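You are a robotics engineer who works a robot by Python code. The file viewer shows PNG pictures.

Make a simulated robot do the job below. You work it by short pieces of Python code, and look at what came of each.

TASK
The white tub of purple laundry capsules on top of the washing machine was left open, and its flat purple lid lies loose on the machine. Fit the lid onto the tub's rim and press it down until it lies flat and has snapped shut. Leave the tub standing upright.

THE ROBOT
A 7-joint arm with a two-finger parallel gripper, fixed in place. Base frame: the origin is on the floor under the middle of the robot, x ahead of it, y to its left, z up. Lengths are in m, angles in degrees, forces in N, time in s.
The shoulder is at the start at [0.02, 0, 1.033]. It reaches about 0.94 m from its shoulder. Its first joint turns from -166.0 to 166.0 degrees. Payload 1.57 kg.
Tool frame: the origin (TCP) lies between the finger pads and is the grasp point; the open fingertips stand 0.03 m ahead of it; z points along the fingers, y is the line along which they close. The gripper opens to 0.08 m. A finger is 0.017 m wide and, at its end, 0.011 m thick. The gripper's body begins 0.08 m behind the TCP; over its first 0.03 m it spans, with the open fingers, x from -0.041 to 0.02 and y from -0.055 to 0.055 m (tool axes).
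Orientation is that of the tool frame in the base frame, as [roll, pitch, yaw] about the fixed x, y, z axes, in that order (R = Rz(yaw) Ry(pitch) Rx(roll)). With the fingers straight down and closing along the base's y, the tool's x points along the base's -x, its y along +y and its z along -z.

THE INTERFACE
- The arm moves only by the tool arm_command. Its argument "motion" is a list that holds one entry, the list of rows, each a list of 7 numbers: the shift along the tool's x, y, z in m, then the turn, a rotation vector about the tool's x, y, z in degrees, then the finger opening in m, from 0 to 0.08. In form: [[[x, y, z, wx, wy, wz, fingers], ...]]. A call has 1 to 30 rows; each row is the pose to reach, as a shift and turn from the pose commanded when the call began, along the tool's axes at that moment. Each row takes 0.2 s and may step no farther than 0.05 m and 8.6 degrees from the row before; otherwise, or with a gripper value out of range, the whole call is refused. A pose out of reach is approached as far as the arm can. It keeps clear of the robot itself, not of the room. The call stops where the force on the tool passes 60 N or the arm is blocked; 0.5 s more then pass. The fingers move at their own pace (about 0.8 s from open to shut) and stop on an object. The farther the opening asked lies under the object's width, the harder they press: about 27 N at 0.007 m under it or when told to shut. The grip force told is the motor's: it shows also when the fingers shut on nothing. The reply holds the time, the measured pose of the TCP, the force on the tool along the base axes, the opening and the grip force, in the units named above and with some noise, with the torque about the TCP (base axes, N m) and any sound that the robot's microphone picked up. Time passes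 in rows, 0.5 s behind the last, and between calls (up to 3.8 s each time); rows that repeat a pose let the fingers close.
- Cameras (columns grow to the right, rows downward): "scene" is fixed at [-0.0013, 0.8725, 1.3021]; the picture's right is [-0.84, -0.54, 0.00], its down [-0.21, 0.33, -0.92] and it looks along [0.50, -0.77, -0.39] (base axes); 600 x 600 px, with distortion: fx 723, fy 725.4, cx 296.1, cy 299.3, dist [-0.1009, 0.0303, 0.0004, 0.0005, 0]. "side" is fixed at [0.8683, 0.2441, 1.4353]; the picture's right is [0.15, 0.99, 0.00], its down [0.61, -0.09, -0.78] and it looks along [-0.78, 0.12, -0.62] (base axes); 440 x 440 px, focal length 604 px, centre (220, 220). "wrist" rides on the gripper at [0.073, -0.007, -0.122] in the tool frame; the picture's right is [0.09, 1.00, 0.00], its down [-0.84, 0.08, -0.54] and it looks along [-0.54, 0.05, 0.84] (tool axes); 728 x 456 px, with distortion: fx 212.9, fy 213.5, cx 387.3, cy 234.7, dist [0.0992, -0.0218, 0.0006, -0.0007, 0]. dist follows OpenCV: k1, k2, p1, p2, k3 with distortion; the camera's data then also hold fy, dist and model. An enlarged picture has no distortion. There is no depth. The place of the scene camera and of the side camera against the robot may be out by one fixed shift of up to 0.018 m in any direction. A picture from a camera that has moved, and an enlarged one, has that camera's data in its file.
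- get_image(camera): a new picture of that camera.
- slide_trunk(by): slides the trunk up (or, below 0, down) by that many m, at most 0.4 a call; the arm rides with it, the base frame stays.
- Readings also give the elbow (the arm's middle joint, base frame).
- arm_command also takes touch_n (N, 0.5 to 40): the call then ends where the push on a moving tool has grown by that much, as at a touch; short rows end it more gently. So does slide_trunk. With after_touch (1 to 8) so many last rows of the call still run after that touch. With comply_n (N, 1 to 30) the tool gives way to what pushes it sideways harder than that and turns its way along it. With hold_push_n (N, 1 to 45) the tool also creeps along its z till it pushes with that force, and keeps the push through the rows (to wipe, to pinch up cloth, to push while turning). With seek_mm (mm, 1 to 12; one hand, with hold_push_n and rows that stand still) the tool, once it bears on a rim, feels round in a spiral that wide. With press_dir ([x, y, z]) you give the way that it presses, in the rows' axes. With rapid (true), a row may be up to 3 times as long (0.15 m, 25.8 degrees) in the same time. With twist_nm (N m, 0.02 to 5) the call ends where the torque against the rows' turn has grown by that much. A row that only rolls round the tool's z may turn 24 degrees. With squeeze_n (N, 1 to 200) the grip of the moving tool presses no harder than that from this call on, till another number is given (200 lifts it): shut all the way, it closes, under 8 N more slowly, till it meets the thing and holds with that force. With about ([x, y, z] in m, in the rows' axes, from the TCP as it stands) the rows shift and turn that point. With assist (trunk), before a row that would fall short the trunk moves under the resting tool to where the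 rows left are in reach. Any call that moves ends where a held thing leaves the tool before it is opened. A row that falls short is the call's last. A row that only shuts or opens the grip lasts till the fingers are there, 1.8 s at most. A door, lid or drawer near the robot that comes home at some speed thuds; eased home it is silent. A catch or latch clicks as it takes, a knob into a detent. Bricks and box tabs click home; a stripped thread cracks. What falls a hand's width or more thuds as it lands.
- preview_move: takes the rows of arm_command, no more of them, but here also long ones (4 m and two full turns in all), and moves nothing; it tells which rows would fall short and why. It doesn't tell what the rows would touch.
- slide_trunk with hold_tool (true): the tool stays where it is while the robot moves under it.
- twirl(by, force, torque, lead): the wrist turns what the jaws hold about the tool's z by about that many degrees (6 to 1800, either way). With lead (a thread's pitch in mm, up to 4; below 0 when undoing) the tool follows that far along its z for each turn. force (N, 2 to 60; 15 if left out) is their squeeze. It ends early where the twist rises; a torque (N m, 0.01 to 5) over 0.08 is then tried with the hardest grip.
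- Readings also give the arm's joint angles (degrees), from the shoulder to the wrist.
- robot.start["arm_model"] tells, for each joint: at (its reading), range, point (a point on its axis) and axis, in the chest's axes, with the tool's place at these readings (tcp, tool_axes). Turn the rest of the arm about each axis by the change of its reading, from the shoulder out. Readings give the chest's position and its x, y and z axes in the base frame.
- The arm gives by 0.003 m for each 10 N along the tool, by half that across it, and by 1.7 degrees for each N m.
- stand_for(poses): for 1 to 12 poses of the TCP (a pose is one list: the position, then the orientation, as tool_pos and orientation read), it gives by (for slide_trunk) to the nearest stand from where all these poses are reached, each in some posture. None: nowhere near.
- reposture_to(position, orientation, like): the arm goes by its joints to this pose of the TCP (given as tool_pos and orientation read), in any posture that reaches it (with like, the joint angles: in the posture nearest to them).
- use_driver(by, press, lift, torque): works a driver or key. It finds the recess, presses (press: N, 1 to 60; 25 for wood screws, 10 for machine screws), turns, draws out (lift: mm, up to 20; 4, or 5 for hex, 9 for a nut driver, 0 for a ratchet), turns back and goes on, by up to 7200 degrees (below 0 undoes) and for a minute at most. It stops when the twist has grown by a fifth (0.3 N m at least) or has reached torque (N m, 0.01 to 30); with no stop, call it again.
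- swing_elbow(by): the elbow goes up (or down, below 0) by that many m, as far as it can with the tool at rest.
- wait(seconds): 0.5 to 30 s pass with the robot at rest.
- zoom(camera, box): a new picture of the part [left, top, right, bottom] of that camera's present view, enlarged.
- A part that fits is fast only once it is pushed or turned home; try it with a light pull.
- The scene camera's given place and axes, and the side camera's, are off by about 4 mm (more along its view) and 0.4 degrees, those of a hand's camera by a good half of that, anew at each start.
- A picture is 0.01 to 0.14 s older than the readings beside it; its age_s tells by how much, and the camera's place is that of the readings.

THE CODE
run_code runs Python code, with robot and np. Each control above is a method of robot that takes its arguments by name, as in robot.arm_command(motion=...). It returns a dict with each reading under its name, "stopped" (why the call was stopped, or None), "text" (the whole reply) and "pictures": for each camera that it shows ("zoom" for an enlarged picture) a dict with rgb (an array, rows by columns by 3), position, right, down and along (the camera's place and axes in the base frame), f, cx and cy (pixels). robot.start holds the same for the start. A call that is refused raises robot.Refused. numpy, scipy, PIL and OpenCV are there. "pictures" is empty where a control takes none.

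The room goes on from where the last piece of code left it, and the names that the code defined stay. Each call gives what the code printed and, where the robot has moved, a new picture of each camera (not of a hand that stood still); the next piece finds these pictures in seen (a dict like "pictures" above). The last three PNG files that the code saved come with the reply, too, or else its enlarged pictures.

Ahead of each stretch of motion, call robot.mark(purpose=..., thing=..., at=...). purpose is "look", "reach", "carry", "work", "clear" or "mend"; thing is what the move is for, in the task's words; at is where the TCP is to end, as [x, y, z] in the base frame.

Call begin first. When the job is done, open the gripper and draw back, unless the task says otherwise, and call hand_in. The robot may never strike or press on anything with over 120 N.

Request:
begin()

```text
The code runs in /workdir/runs/start0.
time: 0.0
tool_pos: [0.3795, 0.2273, 1.1543]
orientation: [179.9, 0.0, 180.0]
force: [-0.1, 0.2, 0.0]
moment: [0.0, -0.03, -0.01]
width: 0.0802
grasp_force: 0.1
joint angles: [-28.3, 6.0, 4.4, 91.0, -0.5, 83.0, 32.7]
elbow: [0.0834, 0.0347, 1.3884]
trunk travel left (down, up): [-0.048, 0.067]
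chest position: [0.0001, 0.0013, 1.0332]
chest axes: [[1.0, 0.0004, 0.0], [-0.0004, 1.0, 0.0], [0.0, 0.0, 1.0]]
at 0 s; pictures: scene, wrist, side
```

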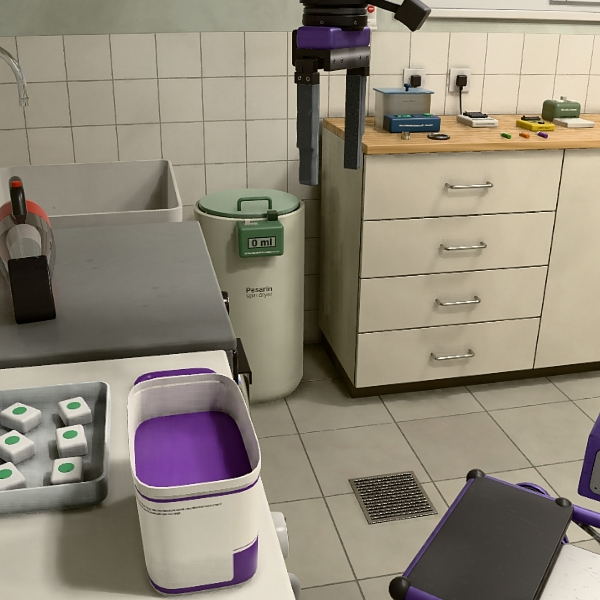

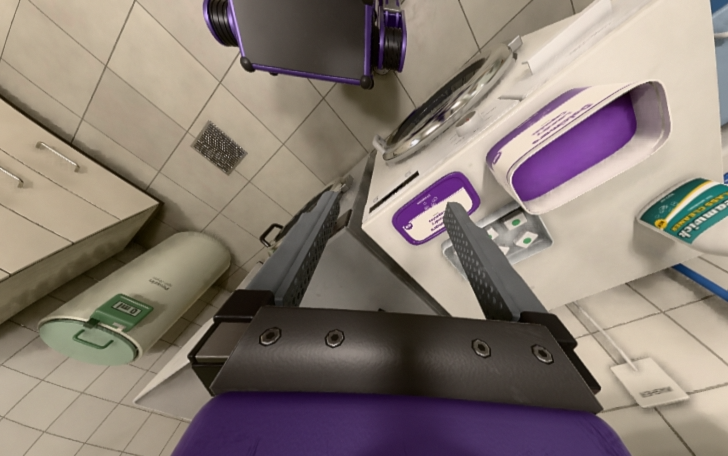

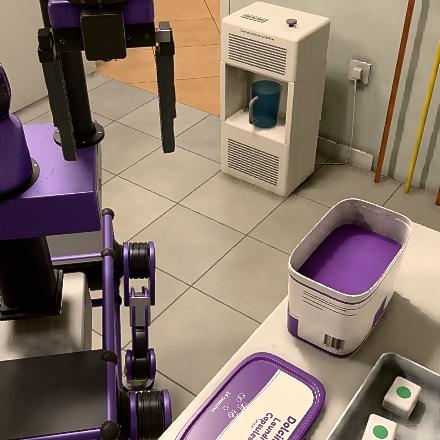

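```python
from PIL import Image
import json
print(robot.start.keys())
print(robot.start['arm_model'])
for k,v in robot.start['pictures'].items():
    print(k,{a:(b if a!='rgb' else b.shape) for a,b in v.items()})
r1=robot.zoom(camera='wrist',box=[370,140,510,280])
r2=robot.zoom(camera='side',box=[160,280,320,440])
r3=robot.zoom(camera='side',box=[265,190,435,360])
for r in (r1,r2,r3):
    print(r['text']); print({a:(b if a!='rgb' else b.shape) for a,b in r['pictures']['zoom'].items()})
```

```text
dict_keys(['stopped', 'text', 'time', 'tool_pos', 'orientation', 'force', 'moment', 'width', 'grasp_force', 'joint angles', 'elbow', 'trunk travel left (down, up)', 'chest position', 'chest axes', 'pictures', 'arm_model'])
{'at': [-28.27, 6.0, 4.41, 91.0, -0.47, 83.0, 32.69], 'range': [[-164.0, 164.0], [-84.0, 118.0], [-147.0, 147.0], [2.0, 147.0], [-164.0, 164.0], [-115.0, 115.0], [-172.0, 172.0]], 'point': [[0.02, 0.0, -0.15], [0.02, 0.0, 0.0], [0.0299, 0.0053, 0.1074], [0.0833, 0.0372, 0.3543], [0.1806, 0.0994, 0.3764], [0.3794, 0.2271, 0.3475], [0.3794, 0.2271, 0.2775]], 'axis': [[0.0, 0.0, -1.0], [-0.4736, 0.8807, 0.0], [0.092, 0.0495, 0.9945], [-0.5396, 0.8419, 0.008], [0.8351, 0.5365, -0.1215], [-0.5405, 0.8414, 0.0], [0.0003, 0.0002, -1.0]], 'slides': [False, False, False, False, False, False, False], 'tcp': [0.3795, 0.2271, 0.1225], 'tool_axes': [[-1.0, -0.0004, -0.0003], [-0.0004, 1.0, 0.0002], [0.0003, 0.0002, -1.0]]}
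scene {'position': array([-1.3000e-03,  8.7250e-01,  1.3021e+00]), 'right': array([-0.8393, -0.5437,  0.    ]), 'down': array([-0.2137,  0.3298, -0.9195]), 'along': array([ 0.4999, -0.7718, -0.393 ]), 'f': 723.0, 'cx': 296.1, 'cy': 299.3, 'fy': 725.4, 'dist': array([-0.1009,  0.0303,  0.0004,  0.0005,  0.    ]), 'model': 'radial', 'age_s': 0.054, 'rgb': (600, 600, 3)}
wrist {'position': array([0.3074, 0.221 , 1.2771]), 'right': array([-0.092 ,  0.9958,  0.001 ]), 'down': array([0.8367, 0.0768, 0.5422]), 'along': array([ 0.5399,  0.0508, -0.8402]), 'f': 212.9, 'cx': 387.3, 'cy': 234.7, 'fy': 213.5, 'dist': array([ 0.0992, -0.0218,  0.0006, -0.0007,  0.    ]), 'model': 'radial', 'age_s': 0.024, 'rgb': (456, 728, 3)}
side {'position': array([0.8683, 0.2441, 1.4353]), 'right': array([0.1522, 0.9883, 0.    ]), 'down': array([ 0.6125, -0.0943, -0.7848]), 'along': array([-0.7757,  0.1195, -0.6197]), 'f': 604.4, 'cx': 220.0, 'cy': 220.0, 'age_s': 0.026, 'rgb': (440, 440, 3)}
3.29 times; it has an f, cx and cy of its own
{'position': array([0.3074, 0.221 , 1.2771]), 'right': array([-0.092 ,  0.9958,  0.001 ]), 'down': array([0.8367, 0.0768, 0.5422]), 'along': array([ 0.5399,  0.0508, -0.8402]), 'f': 701.4, 'cx': 195.8, 'cy': 305.5, 'age_s': 0.024, 'rgb': (453, 728, 3)}
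2.75 times; it has an f, cx and cy of its own
{'position': array([0.8683, 0.2441, 1.4353]), 'right': array([0.1522, 0.9883, 0.    ]), 'down': array([ 0.6125, -0.0943, -0.7848]), 'along': array([-0.7757,  0.1195, -0.6197]), 'f': 1662.2, 'cx': 165.0, 'cy': -165.0, 'age_s': 0.026, 'rgb': (440, 440, 3)}
2.59 times; it has an f, cx and cy of its own
{'position': array([0.8683, 0.2441, 1.4353]), 'right': array([0.1522, 0.9883, 0.    ]), 'down': array([ 0.6125, -0.0943, -0.7848]), 'along': array([-0.7757,  0.1195, -0.6197]), 'f': 1564.4, 'cx': -116.5, 'cy': 77.6, 'age_s': 0.026, 'rgb': (440, 440, 3)}
at 0 s; pictures: 002_zoom.png, 003_zoom.png, 004_zoom.png
```

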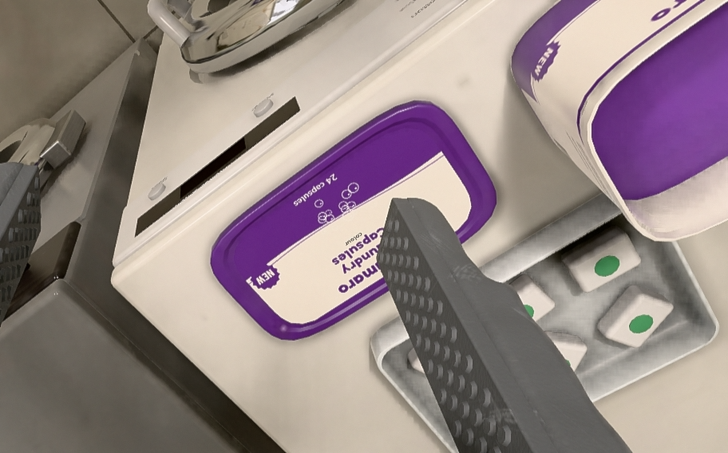

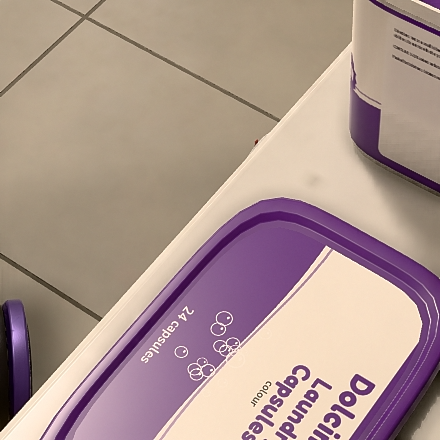

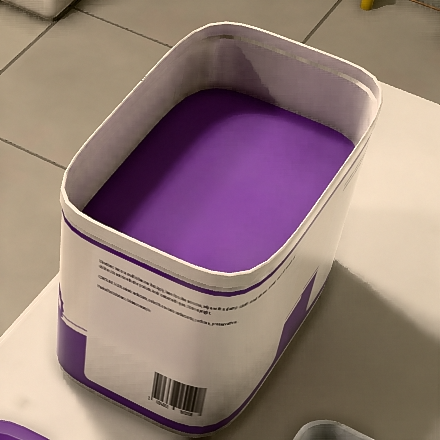

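```python
Z={}
Z['w_lid']=r1['pictures']['zoom'];Z['s_lid']=r2['pictures']['zoom'];Z['s_tub']=r3['pictures']['zoom']
Z['c_tub']=robot.zoom(camera='scene',box=[100,350,290,540])['pictures']['zoom']
Z['c_tub2']=robot.zoom(camera='scene',box=[60,330,330,600])['pictures']['zoom']
Z['w_tub']=robot.zoom(camera='wrist',box=[470,60,700,230])['pictures']['zoom']
for k in ('c_tub','c_tub2','w_tub'):
    print({a:(b if a!='rgb' else b.shape) for a,b in Z[k].items()})
```

```text
{'position': array([-1.3000e-03,  8.7250e-01,  1.3021e+00]), 'right': array([-0.8393, -0.5437,  0.    ]), 'down': array([-0.2137,  0.3298, -0.9195]), 'along': array([ 0.4999, -0.7718, -0.393 ]), 'f': 2239.0, 'cx': 618.7, 'cy': -156.6, 'age_s': 0.054, 'rgb': (600, 600, 3)}
{'position': array([-1.3000e-03,  8.7250e-01,  1.3021e+00]), 'right': array([-0.8393, -0.5437,  0.    ]), 'down': array([-0.2137,  0.3298, -0.9195]), 'along': array([ 0.4999, -0.7718, -0.393 ]), 'f': 1563.8, 'cx': 525.2, 'cy': -66.2, 'age_s': 0.054, 'rgb': (600, 600, 3)}
{'position': array([0.3074, 0.221 , 1.2771]), 'right': array([-0.092 ,  0.9958,  0.001 ]), 'down': array([0.8367, 0.0768, 0.5422]), 'along': array([ 0.5399,  0.0508, -0.8402]), 'f': 602.9, 'cx': -147.6, 'cy': 465.8, 'age_s': 0.024, 'rgb': (453, 728, 3)}
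at 0 s; pictures: 005_zoom.png, 006_zoom.png, 007_zoom.png
```

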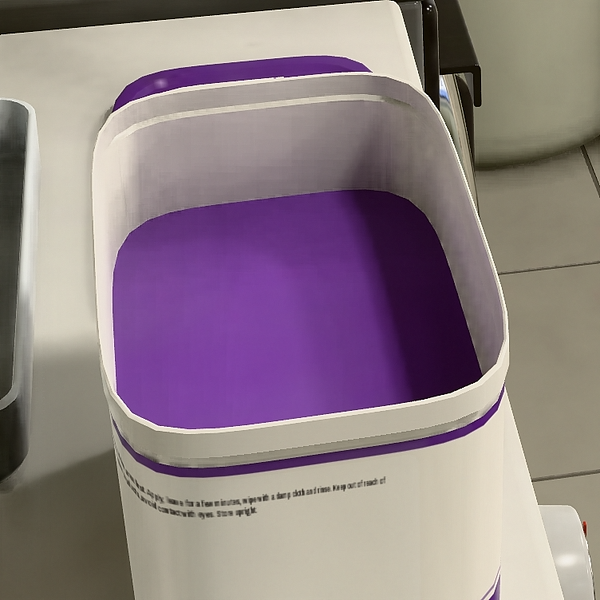

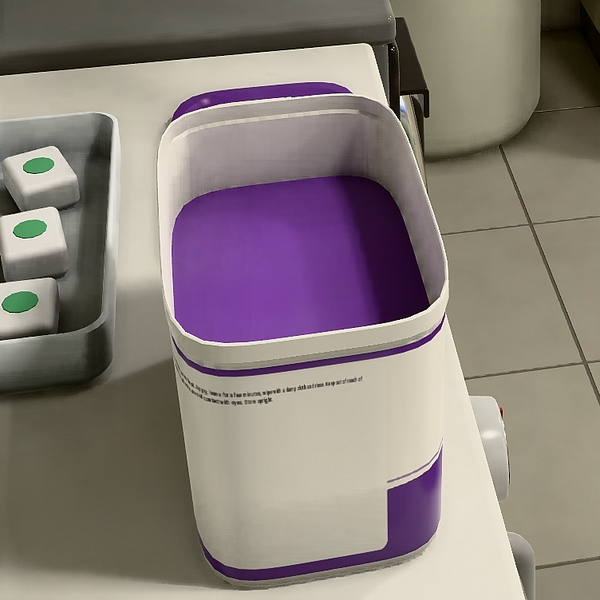

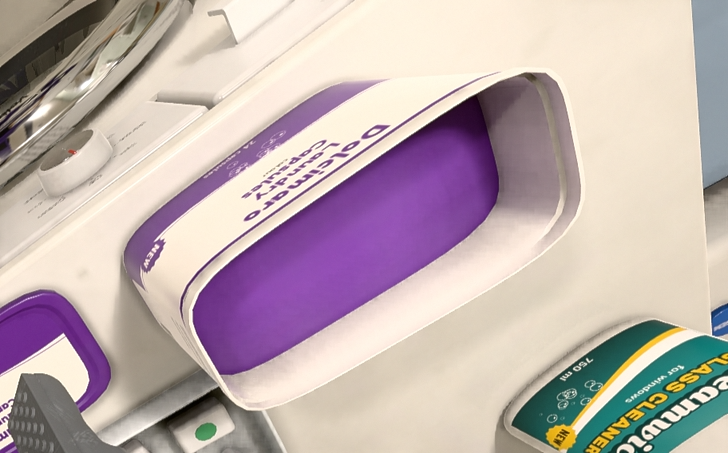

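```python
import cv2
from scipy.optimize import least_squares
from scipy.spatial.transform import Rotation as Rot
def ray(c,uv):
    uv=np.atleast_2d(np.array(uv,float))
    fy=c.get('fy',c['f'])
    if 'dist' in c:
        K=np.array([[c['f'],0,c['cx']],[0,fy,c['cy']],[0,0,1]])
        n=cv2.undistortPointsIter(uv.reshape(-1,1,2),K,np.array(c['dist']),None,None,(cv2.TERM_CRITERIA_COUNT|cv2.TERM_CRITERIA_EPS,100,1e-9)).reshape(-1,2)
    else:
        n=np.stack([(uv[:,0]-c['cx'])/c['f'],(uv[:,1]-c['cy'])/fy],1)
    d=n[:,:1]*c['right']+n[:,1:]*c['down']+c['along']
    return d/np.linalg.norm(d,axis=1,keepdims=True)
def onz(c,uv,z,sh=0):
    d=ray(c,uv);p=c['position']+sh
    return p+d*((z-p[2])/d[:,2:3])
def proj(c,P,sh=0):
    P=np.atleast_2d(P)-(c['position']+sh)
    x=P@c['right'];y=P@c['down'];z=P@c['along']
    x=x/z;y=y/z
    if 'dist' in c:
        k1,k2,p1,p2,k3=c['dist'];r2=x*x+y*y
        s=1+k1*r2+k2*r2*r2+k3*r2**3
        x,y=x*s+2*p1*x*y+p2*(r2+2*x*x),y*s+p1*(r2+2*y*y)+2*p2*x*y
    return np.stack([c['f']*x+c['cx'],c.get('fy',c['f'])*y+c['cy']],1)
def tri(obs):
    A=np.zeros((3,3));b=np.zeros(3)
    for c,uv in obs:
        d=ray(c,uv)[0];M=np.eye(3)-np.outer(d,d);A+=M;b+=M@c['position']
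    p=np.linalg.solve(A,b)
    return p,[np.linalg.norm(np.cross(p-c['position'],ray(c,uv)[0])) for c,uv in obs]
def sdf(P,cx,cy,th,a,b,r):
    d=P[:,:2]-[cx,cy];u=d@[np.cos(th),np.sin(th)];v=d@[-np.sin(th),np.cos(th)]
    q=np.stack([abs(u)-a+r,abs(v)-b+r],1)
    return np.linalg.norm(np.maximum(q,0),axis=1)+np.minimum(q.max(1),0)-r
def rr(cx,cy,th,a,b,r,z,n=12):
    pts=[]
    for k,(su,sv) in enumerate([(1,1),(-1,1),(-1,-1),(1,-1)]):
        for t in np.linspace(0,np.pi/2,n)+k*np.pi/2:
            pts.append([su*(a-r)+r*np.cos(t),sv*(b-r)+r*np.sin(t)])
    pts=np.array(pts+[pts[0]]);out=[]
    for p,q in zip(pts[:-1],pts[1:]):
        m=max(1,int(np.linalg.norm(q-p)/0.004))
        out+= [p+(q-p)*i/m for i in range(m)]
    pts=np.array(out)
    R=np.array([[np.cos(th),-np.sin(th)],[np.sin(th),np.cos(th)]])
    return np.c_[pts@R.T+[cx,cy],np.full(len(pts),z)]
np.set_printoptions(precision=4,suppress=True)
rim={'c_tub':[(93,160),(99,132),(115,113),(140,100),(180,90),(260,79),(350,72),(390,76),(420,92),(440,118),(470,200),(507,312),(508,345),(497,372),(468,393),(430,404),(300,421),(200,433),(160,431),(127,413),(106,382),(100,330),(96,240)],
's_tub':[(62,190),(66,170),(120,107),(185,37),(212,23),(240,23),(300,42),(355,63),(376,79),(382,100),(372,125),(330,187),(285,254),(262,270),(235,276),(200,272),(140,247),(85,220),(68,205)],
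'w_tub':[(190,310),(197,287),(222,256),(340,170),(480,79),(505,69),(535,67),(557,78),(570,110),(582,180),(581,210),(565,240),(530,265),(400,337),(290,398),(258,410),(232,402),(217,375),(200,340)]}
def res(p):
    out=[]
    for k,v in rim.items():
        sh=0 if k[0]=='w' else p[7:10]
        out+=list(sdf(onz(Z[k],v,p[6],sh),*p[:6]))
    return np.r_[out,p[7:10]*0.05]
s=least_squares(res,[0.36,0.5,2.0,0.085,0.06,0.025,0.98,0,0,0])
print(s.x,np.degrees(s.x[2]),np.std(s.fun))
tubfit=s.x.copy()
print('corner',tri([(Z['w_lid'],(111,272)),(Z['c_tub2'],(369,44))]))
lidpts=[(211,262),(218,240),(240,215),(300,172),(380,115),(405,103),(428,101),(447,113),(470,148),(492,182),(497,203),(490,222),(470,240),(380,295),(320,331),(295,340),(272,337),(250,318),(220,283)]
for z in (0.84,0.85,0.86,0.87):
    P=onz(Z['w_lid'],lidpts,z)
    s=least_squares(lambda p:sdf(P,*p),[*P.mean(0)[:2],2.0,0.085,0.06,0.025]);print(z,s.x,np.std(s.fun))
```

```text
[0.3603 0.4875 2.375  0.085  0.0509 0.0284 0.9702 0.0072 0.0013 0.0021] 136.07836200869465 0.002006973679326545
corner (array([0.561 , 0.185 , 0.8486]), [np.float64(0.0007433312581862759), np.float64(0.0007433312581863315)])
0.84 [0.5188 0.3481 2.3439 0.0948 0.0579 0.0322] 0.0009320699892465776
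0.85 [0.514  0.3452 2.3439 0.0926 0.0566 0.0314] 0.000910746036169996
0.86 [0.5091 0.3423 2.3439 0.0905 0.0553 0.0307] 0.0008894220830809269
0.87 [0.5043 0.3393 2.3439 0.0883 0.054  0.03  ] 0.0008680981299981305
at 0 s; pictures: none, as the robot has not moved
```

```python
for k,v in rim.items():
    for z in (0.96,0.97,0.98):
        P=onz(Z[k],v,z)
        s=least_squares(lambda p:sdf(P,*p),tubfit[:6]);print(k,z,s.x,round(np.degrees(s.x[2]),2),np.std(s.fun))
def ortho(c,z,ctr,half,n=700,sh=0):
    # image right = -y, image up = +x
    g=np.linspace(half,-half,n)
    X,Y=np.meshgrid(ctr[0]+g,ctr[1]+g,indexing='ij')
    uv=proj(c,np.stack([X.ravel(),Y.ravel(),np.full(n*n,z)],1),sh).reshape(n,n,2).astype(np.float32)
    return cv2.remap(c['rgb'],uv[...,0],uv[...,1],cv2.INTER_CUBIC)
S0=robot.start['pictures']
Image.fromarray(np.hstack([ortho(S0['wrist'],0.85,(0.47,0.42),0.3),ortho(S0['side'],0.85,(0.47,0.42),0.3)])).save('o.png')
print('edge w',onz(Z['w_lid'],[(113,268),(300,132),(480,3)],0.85))
print('edge s',onz(Z['s_lid'],[(0,428),(170,236),(350,44)],0.85))
print('edge c',onz(Z['c_tub2'],[(371,46),(388,100),(451,330),(523,598)],0.85))
```

```text
c_tub 0.96 [0.363  0.4789 2.3883 0.0864 0.0514 0.0299] 136.84 0.000624891852371568
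c_tub 0.97 [0.3524 0.4904 2.3883 0.0839 0.0499 0.029 ] 136.84 0.0006066255018317863
c_tub 0.98 [0.3417 0.5019 2.3883 0.0814 0.0484 0.0281] 136.84 0.0005883591512683607
s_tub 0.96 [0.3423 0.4884 2.3907 0.0887 0.052  0.031 ] 136.97 0.0004100032894023256
s_tub 0.97 [0.3533 0.4832 2.3907 0.0868 0.0509 0.0303] 136.97 0.0004013770893385397
s_tub 0.98 [0.3644 0.4781 2.3907 0.0849 0.0498 0.0297] 136.97 0.0003927508892606302
w_tub 0.96 [0.362  0.4963 2.3517 0.0867 0.0536 0.0286] 134.74 0.0012738248609878038
w_tub 0.97 [0.3603 0.4876 2.3517 0.084  0.0519 0.0277] 134.74 0.0012336537836915434
w_tub 0.98 [0.3586 0.4789 2.3517 0.0813 0.0502 0.0268] 134.74 0.0011934827063944278
edge w [[0.556  0.1862 0.85  ]
 [0.4474 0.2998 0.85  ]
 [0.3638 0.3885 0.85  ]]
edge s [[0.496  0.2361 0.85  ]
 [0.4143 0.3162 0.85  ]
 [0.3128 0.4214 0.85  ]]
edge c [[0.5575 0.1884 0.85  ]
 [0.5062 0.2377 0.85  ]
 [0.3494 0.3941 0.85  ]
 [0.2354 0.5084 0.85  ]]
at 0 s; pictures: o.png
```

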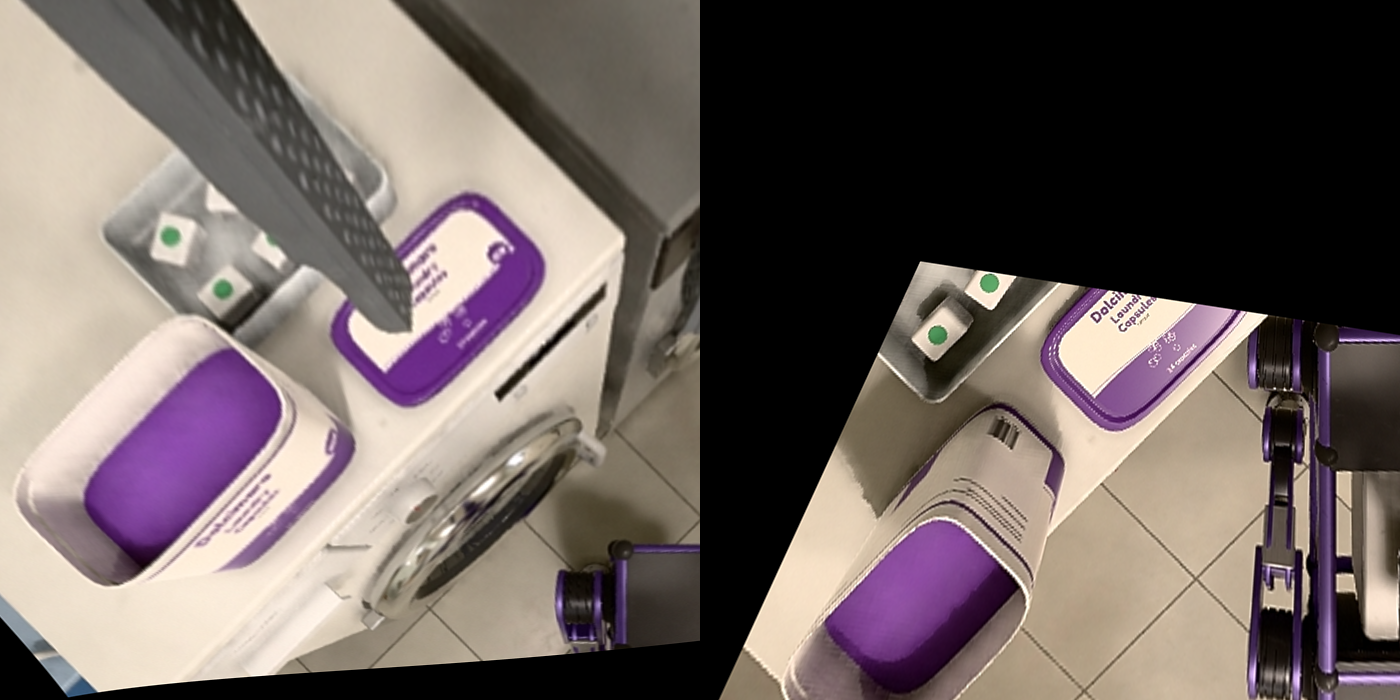

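```python
Z['s_lid2']=robot.zoom(camera='side',box=[235,342,333,440])['pictures']['zoom']
Z['c_lid2']=robot.zoom(camera='scene',box=[122,345,232,420])['pictures']['zoom']
Z['w_lid2']=robot.zoom(camera='wrist',box=[380,165,495,250])['pictures']['zoom']
for k in ('s_lid2','c_lid2','w_lid2'):
    im=Z[k]['rgb'];print(im.shape)
    im=(255*(im/255.)**0.7).astype(np.uint8)
    Image.fromarray(im).resize((im.shape[1]*2,im.shape[0]*2),Image.LANCZOS).save(k+'.png')
```

```text
(440, 440, 3)
(600, 600, 3)
(453, 728, 3)
at 0 s; pictures: s_lid2.png, c_lid2.png, w_lid2.png
```

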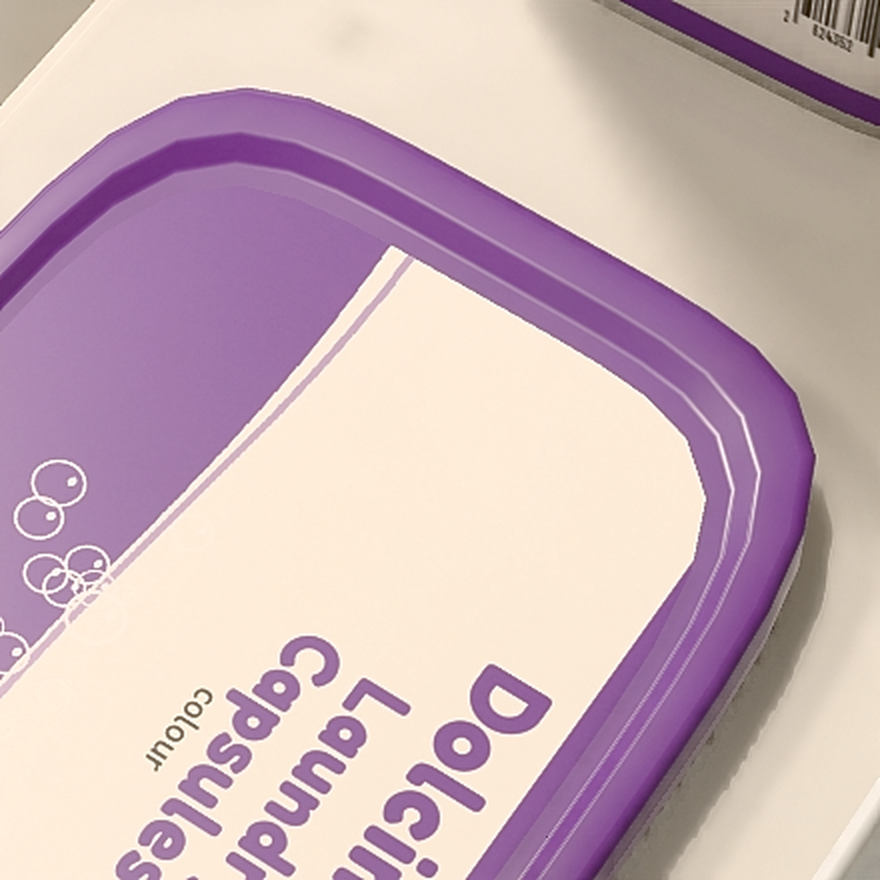

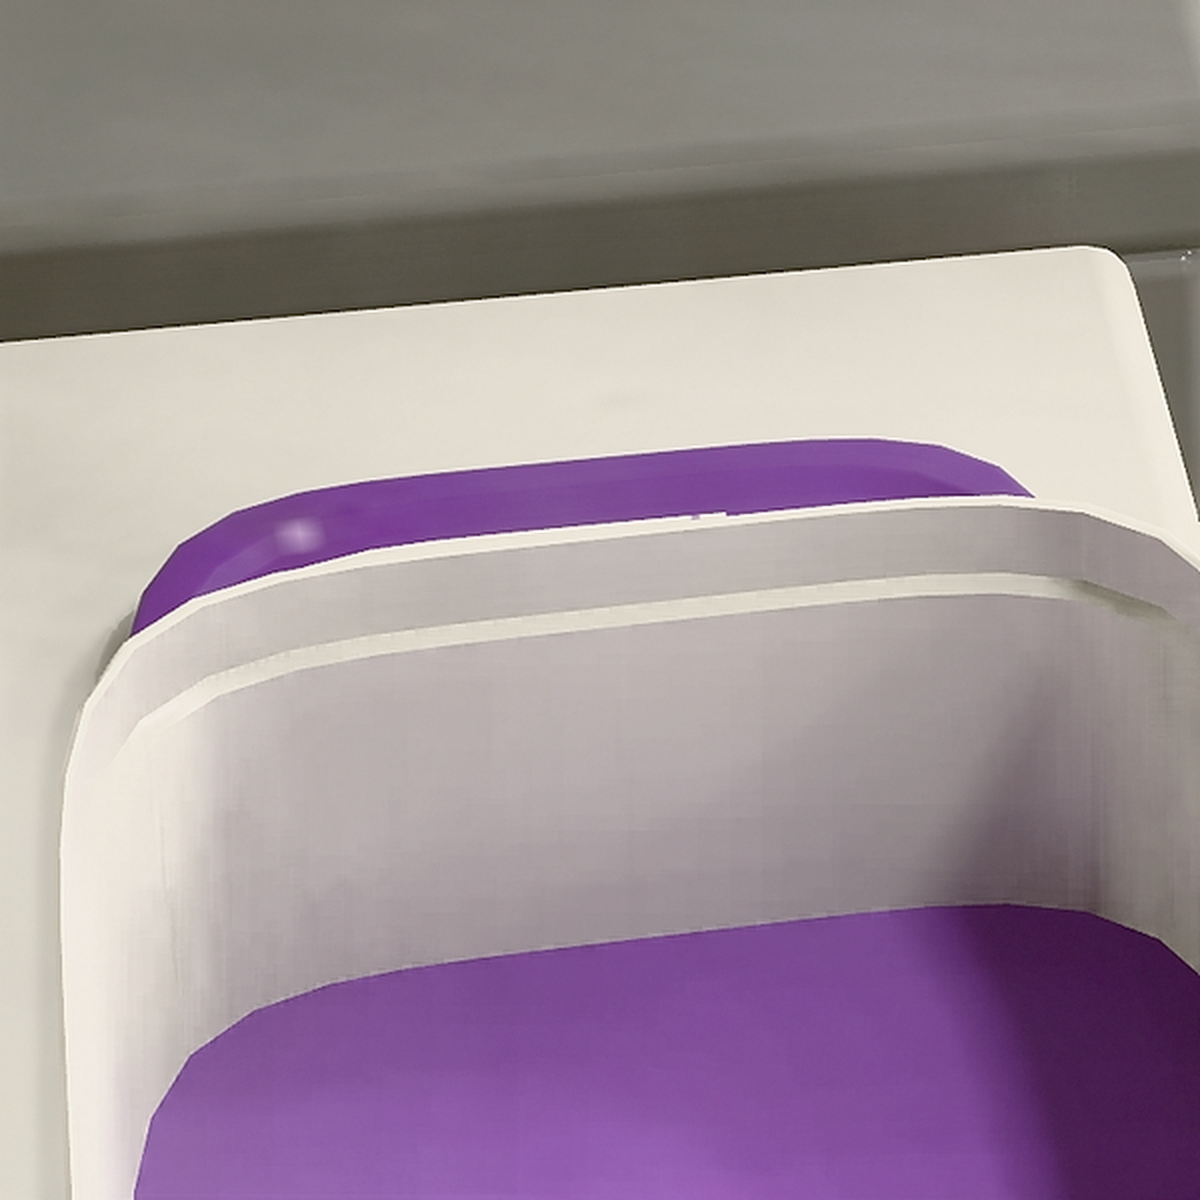

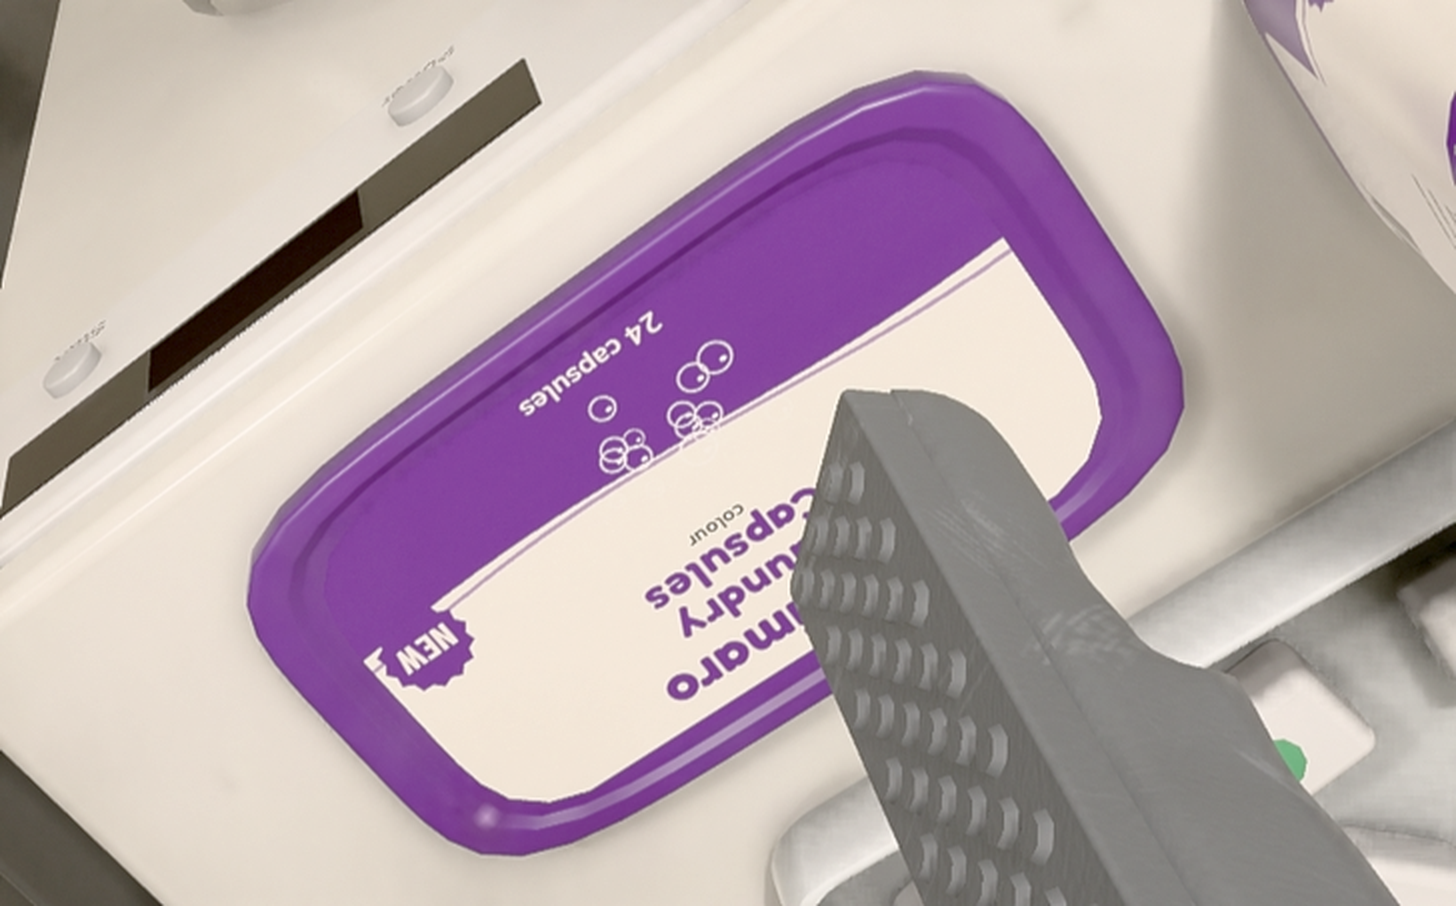

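```python
AM=robot.start['arm_model']
def fk(q,chest=np.array([0.0001,0.0013,1.0332])):
    R=np.eye(3);t=np.zeros(3);pts=[]
    for i in range(7):
        a=np.array(AM['axis'][i],float);a/=np.linalg.norm(a);p=np.array(AM['point'][i])
        pts.append(R@p+t+chest)
        Ri=Rot.from_rotvec(a*np.radians(q[i]-AM['at'][i])).as_matrix()
        t=t+R@(p-Ri@p);R=R@Ri
    return R@np.array(AM['tcp'])+t+chest,R@np.array(AM['tool_axes']).T,np.array(pts)
lo,hi=np.array(AM['range']).T
def ik(p,R,q0,chest=np.array([0.0001,0.0013,1.0332])):
    def f(q):
        a,b,_=fk(q,chest);return np.r_[(a-p)*10,Rot.from_matrix(b@R.T).as_rotvec(),(q-q0)*2e-4]
    s=least_squares(f,np.clip(q0,lo+.1,hi-.1),bounds=(lo,hi));return s.x,np.linalg.norm(s.fun[:6])
D=np.array([1,1,0])/2**.5;L=np.array([-1,1,0])/2**.5;U=np.array([0,0,1.])
MF=np.stack([D,L,U],1)
def W(d,l,z):return MF@np.array([d,l,z])
def M(p):return np.array(p)@MF
def frame(y,z):
    z=z/np.linalg.norm(z);y=y-z*(y@z);y=y/np.linalg.norm(y);return np.stack([np.cross(y,z),y,z],1)
q0=np.array(AM['at'])
q=q0.copy();q[3]=147;P=fk(q)[2];print('min wrist dist',np.linalg.norm(P[5]-P[1]))
Rd=frame(L,-U)
qd,e=ik(W(0.63,-0.118,0.89),Rd,q0);print('drag',qd,e)
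for sg in (1,-1):
    Rg=frame(sg*U,D);q=qd
    for nm,p in [('pre',(0.45,-0.118,0.856)),('grasp',(0.48,-0.118,0.856)),('up',(0.5,-0.118,1.0)),('tub',(0.53,0.09,0.99)),('back',(0.49,0.09,0.99))]:
        q,e=ik(W(*p),Rg,q);print(sg,nm,q.round(0),round(e,4),'elbow',M(fk(q)[2][3]))
print('tray',M(onz(S0['side'],[(383,354),(360,388),(330,435)],0.88)))
print('tray',M(onz(Z['c_tub2'],[(119,125),(116,250),(112,330)],0.88)))
print('lid side',M(onz(Z['s_lid2'],np.array([(0,229),(245,88),(600,240),(815,455),(800,530),(590,870)])/2,0.86)))
for nm,a,b in [('labelcorner',(391,245),(1004,238)),('bubble',(58,484),(715,357)),('bubble2',(39,515),(693,377))]:
    p,e=tri([(Z['s_lid2'],np.array(a)/2),(Z['w_lid2'],np.array(b)/2)]);print(nm,M(p),e)
```

```text
min wrist dist 0.27090895436910867
drag [-28.7798  49.5652  11.8351  67.9774 -10.065   63.4223  -3.9377] 0.00013615047757085976
1 pre [ -11.   58.    6.  143.  148.  105. -105.] 0.0007 elbow [ 0.2857 -0.191   1.1948]
1 grasp [ -12.   57.    8.  139.  151.  100. -104.] 0.0 elbow [ 0.2872 -0.1836  1.2001]
1 up [-11.  27.  12. 145. 157.  80. -92.] 0.0002 elbow [ 0.1805 -0.114   1.3388]
1 tub [   4.   92.   77.  139.  164.   91. -172.] 0.1006 elbow [ 0.2782 -0.2611  1.0156]
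1 back [   4.   90.   76.  146.  164.   98. -172.] 0.0915 elbow [ 0.2783 -0.2613  1.0217]
-1 pre [ -36.   59.  -15.  143.  -18. -114.  -84.] 0.0006 elbow [ 0.3369 -0.0746  1.1868]
-1 grasp [ -37.   58.  -14.  139.  -16. -109.  -83.] 0.0 elbow [ 0.3338 -0.0689  1.1953]
-1 up [-40.  27. -18. 145. -21. -85. -79.] 0.0002 elbow [ 0.2092 -0.0424  1.3372]
-1 tub [-63.  30.   2. 140.  20. -81. -94.] 0.0002 elbow [0.2144 0.0526 1.3279]
-1 back [-65.  28.   3. 146.  22. -85. -93.] 0.0 elbow [0.2031 0.0555 1.3346]
tray [[ 0.671   0.0355  0.88  ]
 [ 0.6704 -0.0231  0.88  ]
 [ 0.6711 -0.0937  0.88  ]]
tray [[ 0.676  -0.1392  0.88  ]
 [ 0.6745 -0.021   0.88  ]
 [ 0.6747  0.0399  0.88  ]]
lid side [[ 0.5351 -0.0686  0.86  ]
 [ 0.5482 -0.0301  0.86  ]
 [ 0.5992 -0.0238  0.86  ]
 [ 0.6378 -0.0367  0.86  ]
 [ 0.6416 -0.0476  0.86  ]
 [ 0.6442 -0.1035  0.86  ]]
labelcorner [ 0.5831 -0.0457  0.8714] [np.float64(0.0028395668352831542), np.float64(0.0028395668352833208)]
bubble [ 0.5693 -0.0998  0.8704] [np.float64(0.0031992252185177924), np.float64(0.003199225218517797)]
bubble2 [ 0.57   -0.1051  0.8707] [np.float64(0.0030757148385099895), np.float64(0.003075714838510011)]
at 0 s; pictures: none, as the robot has not moved
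```

```python
Z['c_f0']=robot.zoom(camera='scene',box=[275,90,385,200])['pictures']['zoom']
Z['s_f0']=robot.zoom(camera='side',box=[50,40,190,180])['pictures']['zoom']
def pose(r):return np.array(r['tool_pos']),Rot.from_euler('xyz',r['orientation'],degrees=True).as_matrix()
def overlay(c,Ps,name,sc=2,sh=0,cols=[(255,0,0),(0,255,0),(0,128,255),(255,255,0)],gam=1.0,rad=1):
    im=(255*(c['rgb']/255.)**gam).astype(np.uint8)
    im=cv2.resize(im,None,fx=sc,fy=sc,interpolation=cv2.INTER_CUBIC)
    for P,col in zip(Ps,cols):
        for u,v in proj(c,P,sh):
            if abs(u)<5000 and abs(v)<5000: cv2.circle(im,(int(round(u*sc)),int(round(v*sc))),rad,col,-1)
    Image.fromarray(im).save(name);return im
p,R=pose(robot.start)
tips=np.array([[sx*0.0085,sy*(0.04+t),0.03] for sx in(-1,1) for sy in (-1,1) for t in (0,0.011)])@R.T+p
overlay(Z['c_f0'],[tips],'a.png',gam=0.7,rad=3);overlay(Z['s_f0'],[tips],'b.png',gam=0.7,rad=3);
```

```text
at 0 s; pictures: a.png, b.png
```

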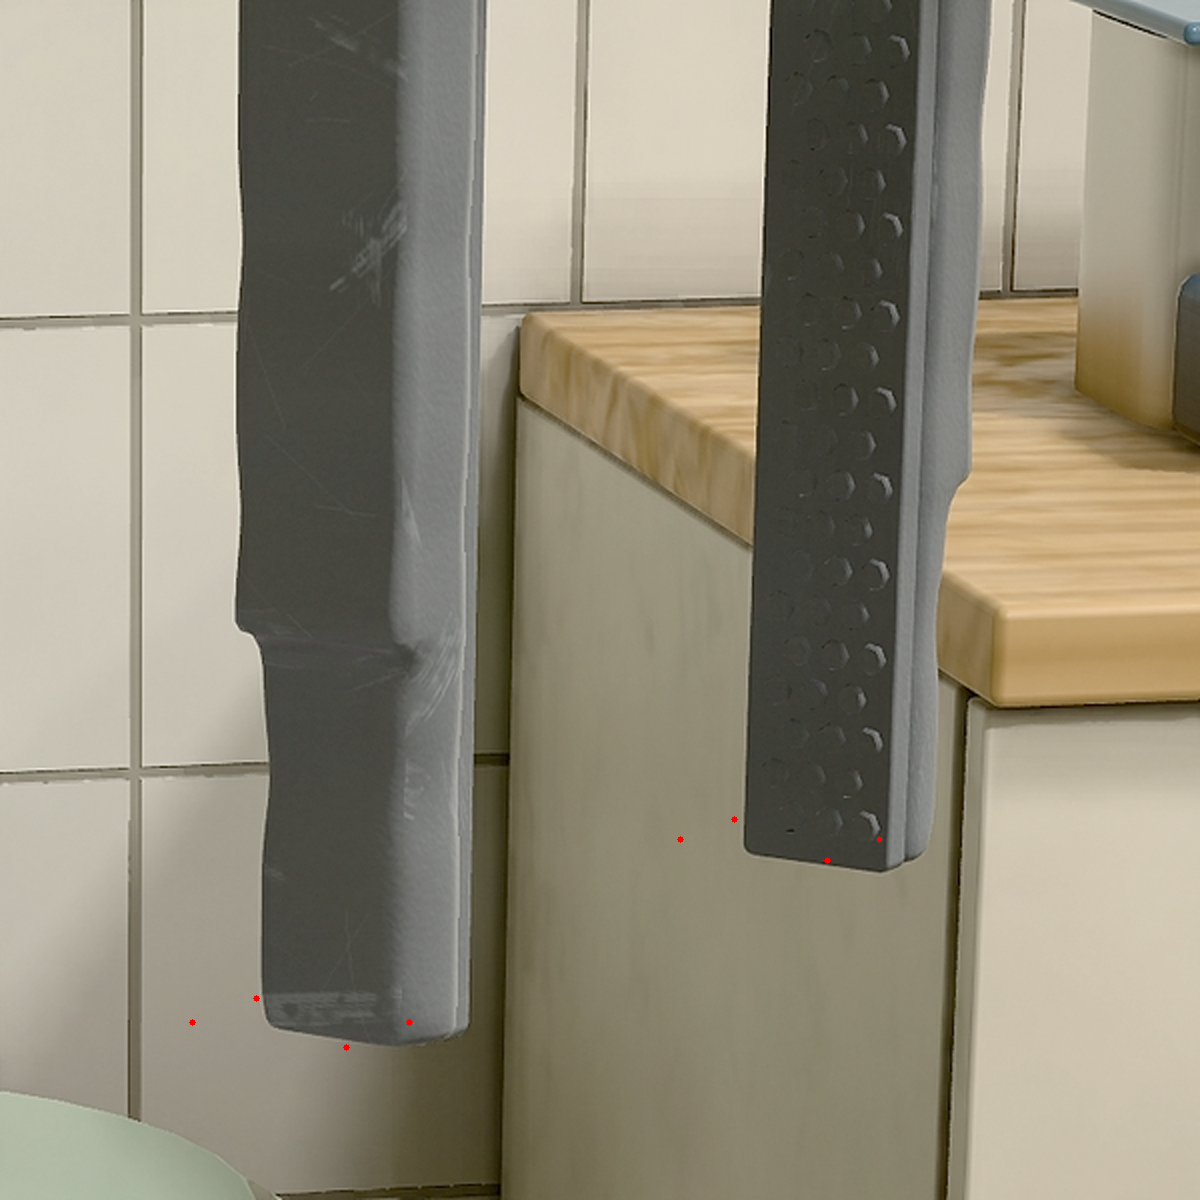

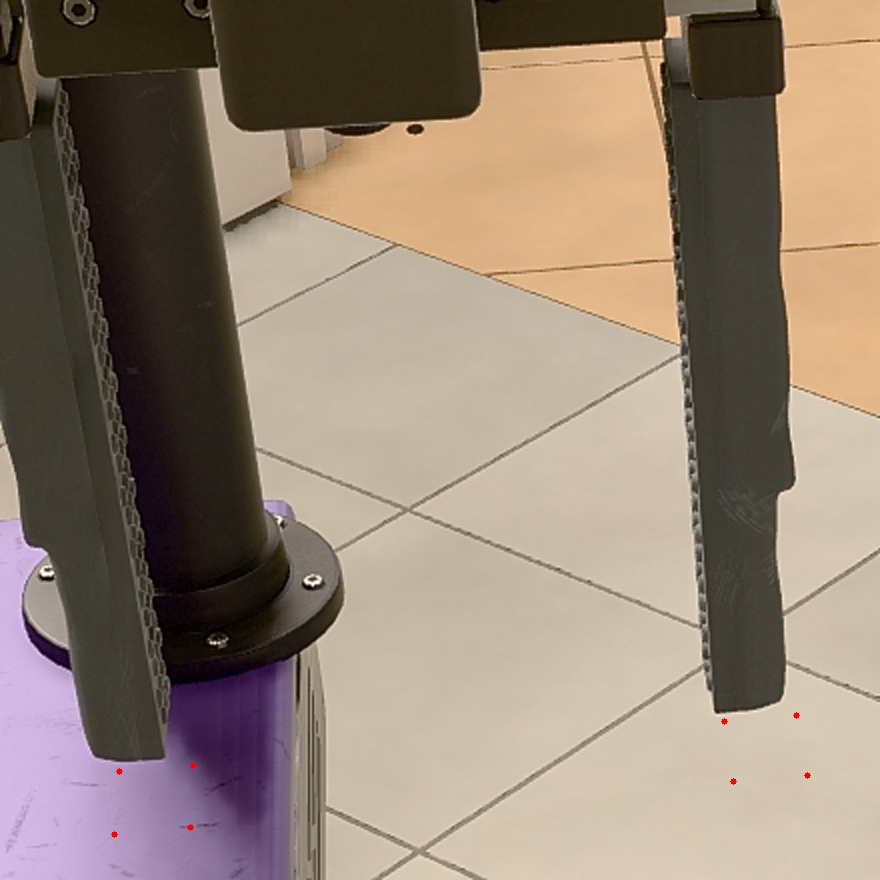

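```python
from scipy.spatial.transform import Slerp
from scipy.interpolate import PchipInterpolator
last=robot.start
cmd=[*pose(last),0.08]
def brief(r):
    p,R=pose(r)
    print('t',r['time'],'stop',r['stopped'],'| dlz',M(p),'ori',r['orientation'],'| F(dlz)',M(r['force']).round(1),'M',M(r['moment']).round(2),'| w',r['width'],r['grasp_force'],'| q',r['joint angles'],'chest z',r['chest position'][2])
def torows(ps,Rs,ws):
    p0,R0=cmd[0],cmd[1]
    return [[*map(float,R0.T@(p-p0)),*map(float,Rot.from_matrix(R0.T@R).as_rotvec(degrees=True)),float(np.clip(w,0,0.08))] for p,R,w in zip(ps,Rs,ws)]
def plan(wps,step=0.035,ang=7.0,ease=True):
    P=np.array([cmd[0]]+[w[0] for w in wps]);RR=[cmd[1]]+[w[1] for w in wps];G=[cmd[2]]+[w[2] for w in wps]
    seg=[max(np.linalg.norm(P[i+1]-P[i])/step,np.degrees(Rot.from_matrix(RR[i].T@RR[i+1]).magnitude())/ang,1e-3) for i in range(len(wps))]
    s=np.r_[0,np.cumsum(seg)]
    n=max(1,int(np.ceil(s[-1]*(1.3 if ease else 1))))
    u=np.arange(1,n+1)/n
    if ease:u=0.5*u+0.5*(3*u*u-2*u**3)
    t=np.clip(u*s[-1],0,s[-1])
    return PchipInterpolator(s,P)(t),Slerp(s,Rot.from_matrix(RR))(t).as_matrix(),np.interp(t,s,G)
def run(ps,Rs,ws,**kw):
    global last,cmd
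    r=robot.arm_command(motion=[torows(ps,Rs,ws)],**kw);last=r
    if r['stopped'] or any(k in kw for k in('hold_push_n','comply_n')):cmd=[*pose(r),ws[-1]]
    else:cmd=[ps[-1],Rs[-1],ws[-1]]
    brief(r);return r
def go(wps,step=0.035,ang=7.0,ease=True,**kw):
    return run(*plan(wps,step,ang,ease),**kw)
def prev(wps,**k):
    print(robot.preview_move(motion=[torows(*plan(wps,**k))])['text'])
tgt=W(0.624,-0.117,0.92)
wps=[(W(0.59,-0.116,1.02),Rot.from_euler('z',-8,degrees=True).as_matrix()@Rd,0.08),(tgt,Rd,0.08)]
prev(wps)
robot.mark(purpose='reach',thing='purple lid',at=W(0.624,-0.117,0.89).tolist())
r=go(wps);print(r['text'])
```

```text
every row is in reach
t 2.9 stop None | dlz [ 0.626  -0.1167  0.9202] ori [-179.8, -0.1, -135.1] | F(dlz) [0.5 0.6 0.4] M [-0.   -0.03 -0.01] | w 0.0802 0.1 | q [-29.5, 46.8, 11.0, 67.5, -8.9, 66.6, -4.3] chest z 1.0332
time: 2.9
tool_pos: [0.5252, 0.3601, 0.9202]
orientation: [-179.8, -0.1, -135.1]
force: [-0.1, 0.8, 0.4]
moment: [0.02, -0.02, -0.01]
width: 0.0802
grasp_force: 0.1
joint angles: [-29.5, 46.8, 11.0, 67.5, -8.9, 66.6, -4.3]
elbow: [0.2678, 0.1449, 1.2526]
joints allow a turn about the tool's z of: [200.0, -190.0]
trunk travel left (down, up): [-0.048, 0.067]
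chest position: [0.0001, 0.0013, 1.0332]
chest axes: [[1.0, 0.0, 0.0], [0.0, 1.0, 0.0], [0.0, 0.0, 1.0]]
at 3 s; pictures: scene, wrist, side
```

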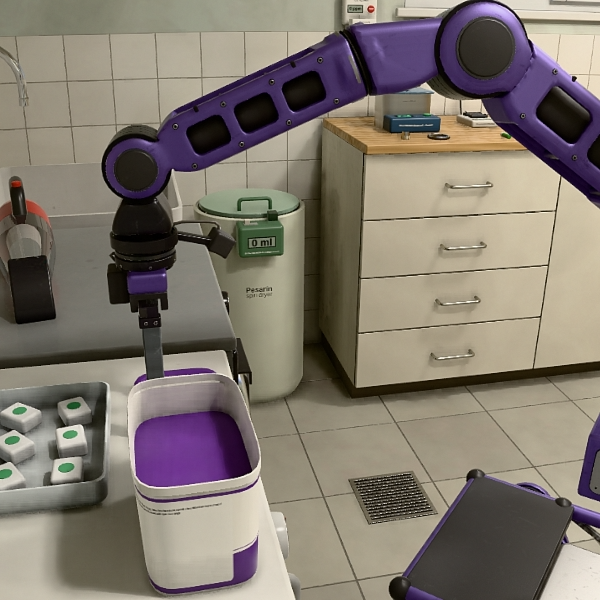

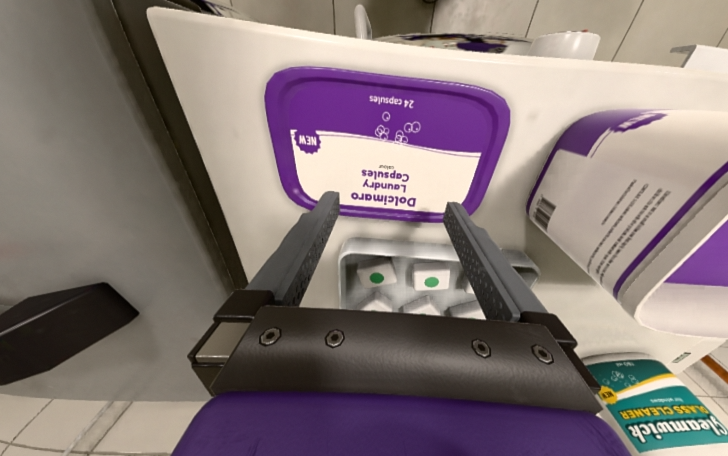

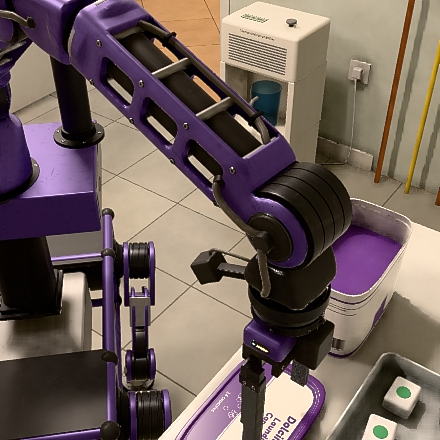

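```python
S1=dict(seen)
Z['w1']=robot.zoom(camera='wrist',box=[240,35,540,235])['pictures']['zoom']
Z['w1t']=robot.zoom(camera='wrist',box=[510,90,728,350])['pictures']['zoom']
def orthoM(c,z,ctr,half,n=900,sh=0,grid=0.01):
    # up=+d, right=-l
    g=np.linspace(half,-half,n)
    X,Y=np.meshgrid(ctr[0]+g,ctr[1]+g,indexing='ij')
    uv=proj(c,np.stack([X.ravel(),Y.ravel(),np.full(n*n,z)],1)@MF.T,sh).reshape(n,n,2).astype(np.float32)
    return cv2.remap(c['rgb'],uv[...,0],uv[...,1],cv2.INTER_CUBIC)
overlay(Z['w1'],[],'a.png',gam=0.8)
Image.fromarray(orthoM(Z['w1'],0.86,(0.6,-0.12),0.1125)).save('b.png')
print(M(Z['w1']['position']))
```

```text
[ 0.5527 -0.1216  1.0426]
at 3 s; pictures: a.png, b.png
```

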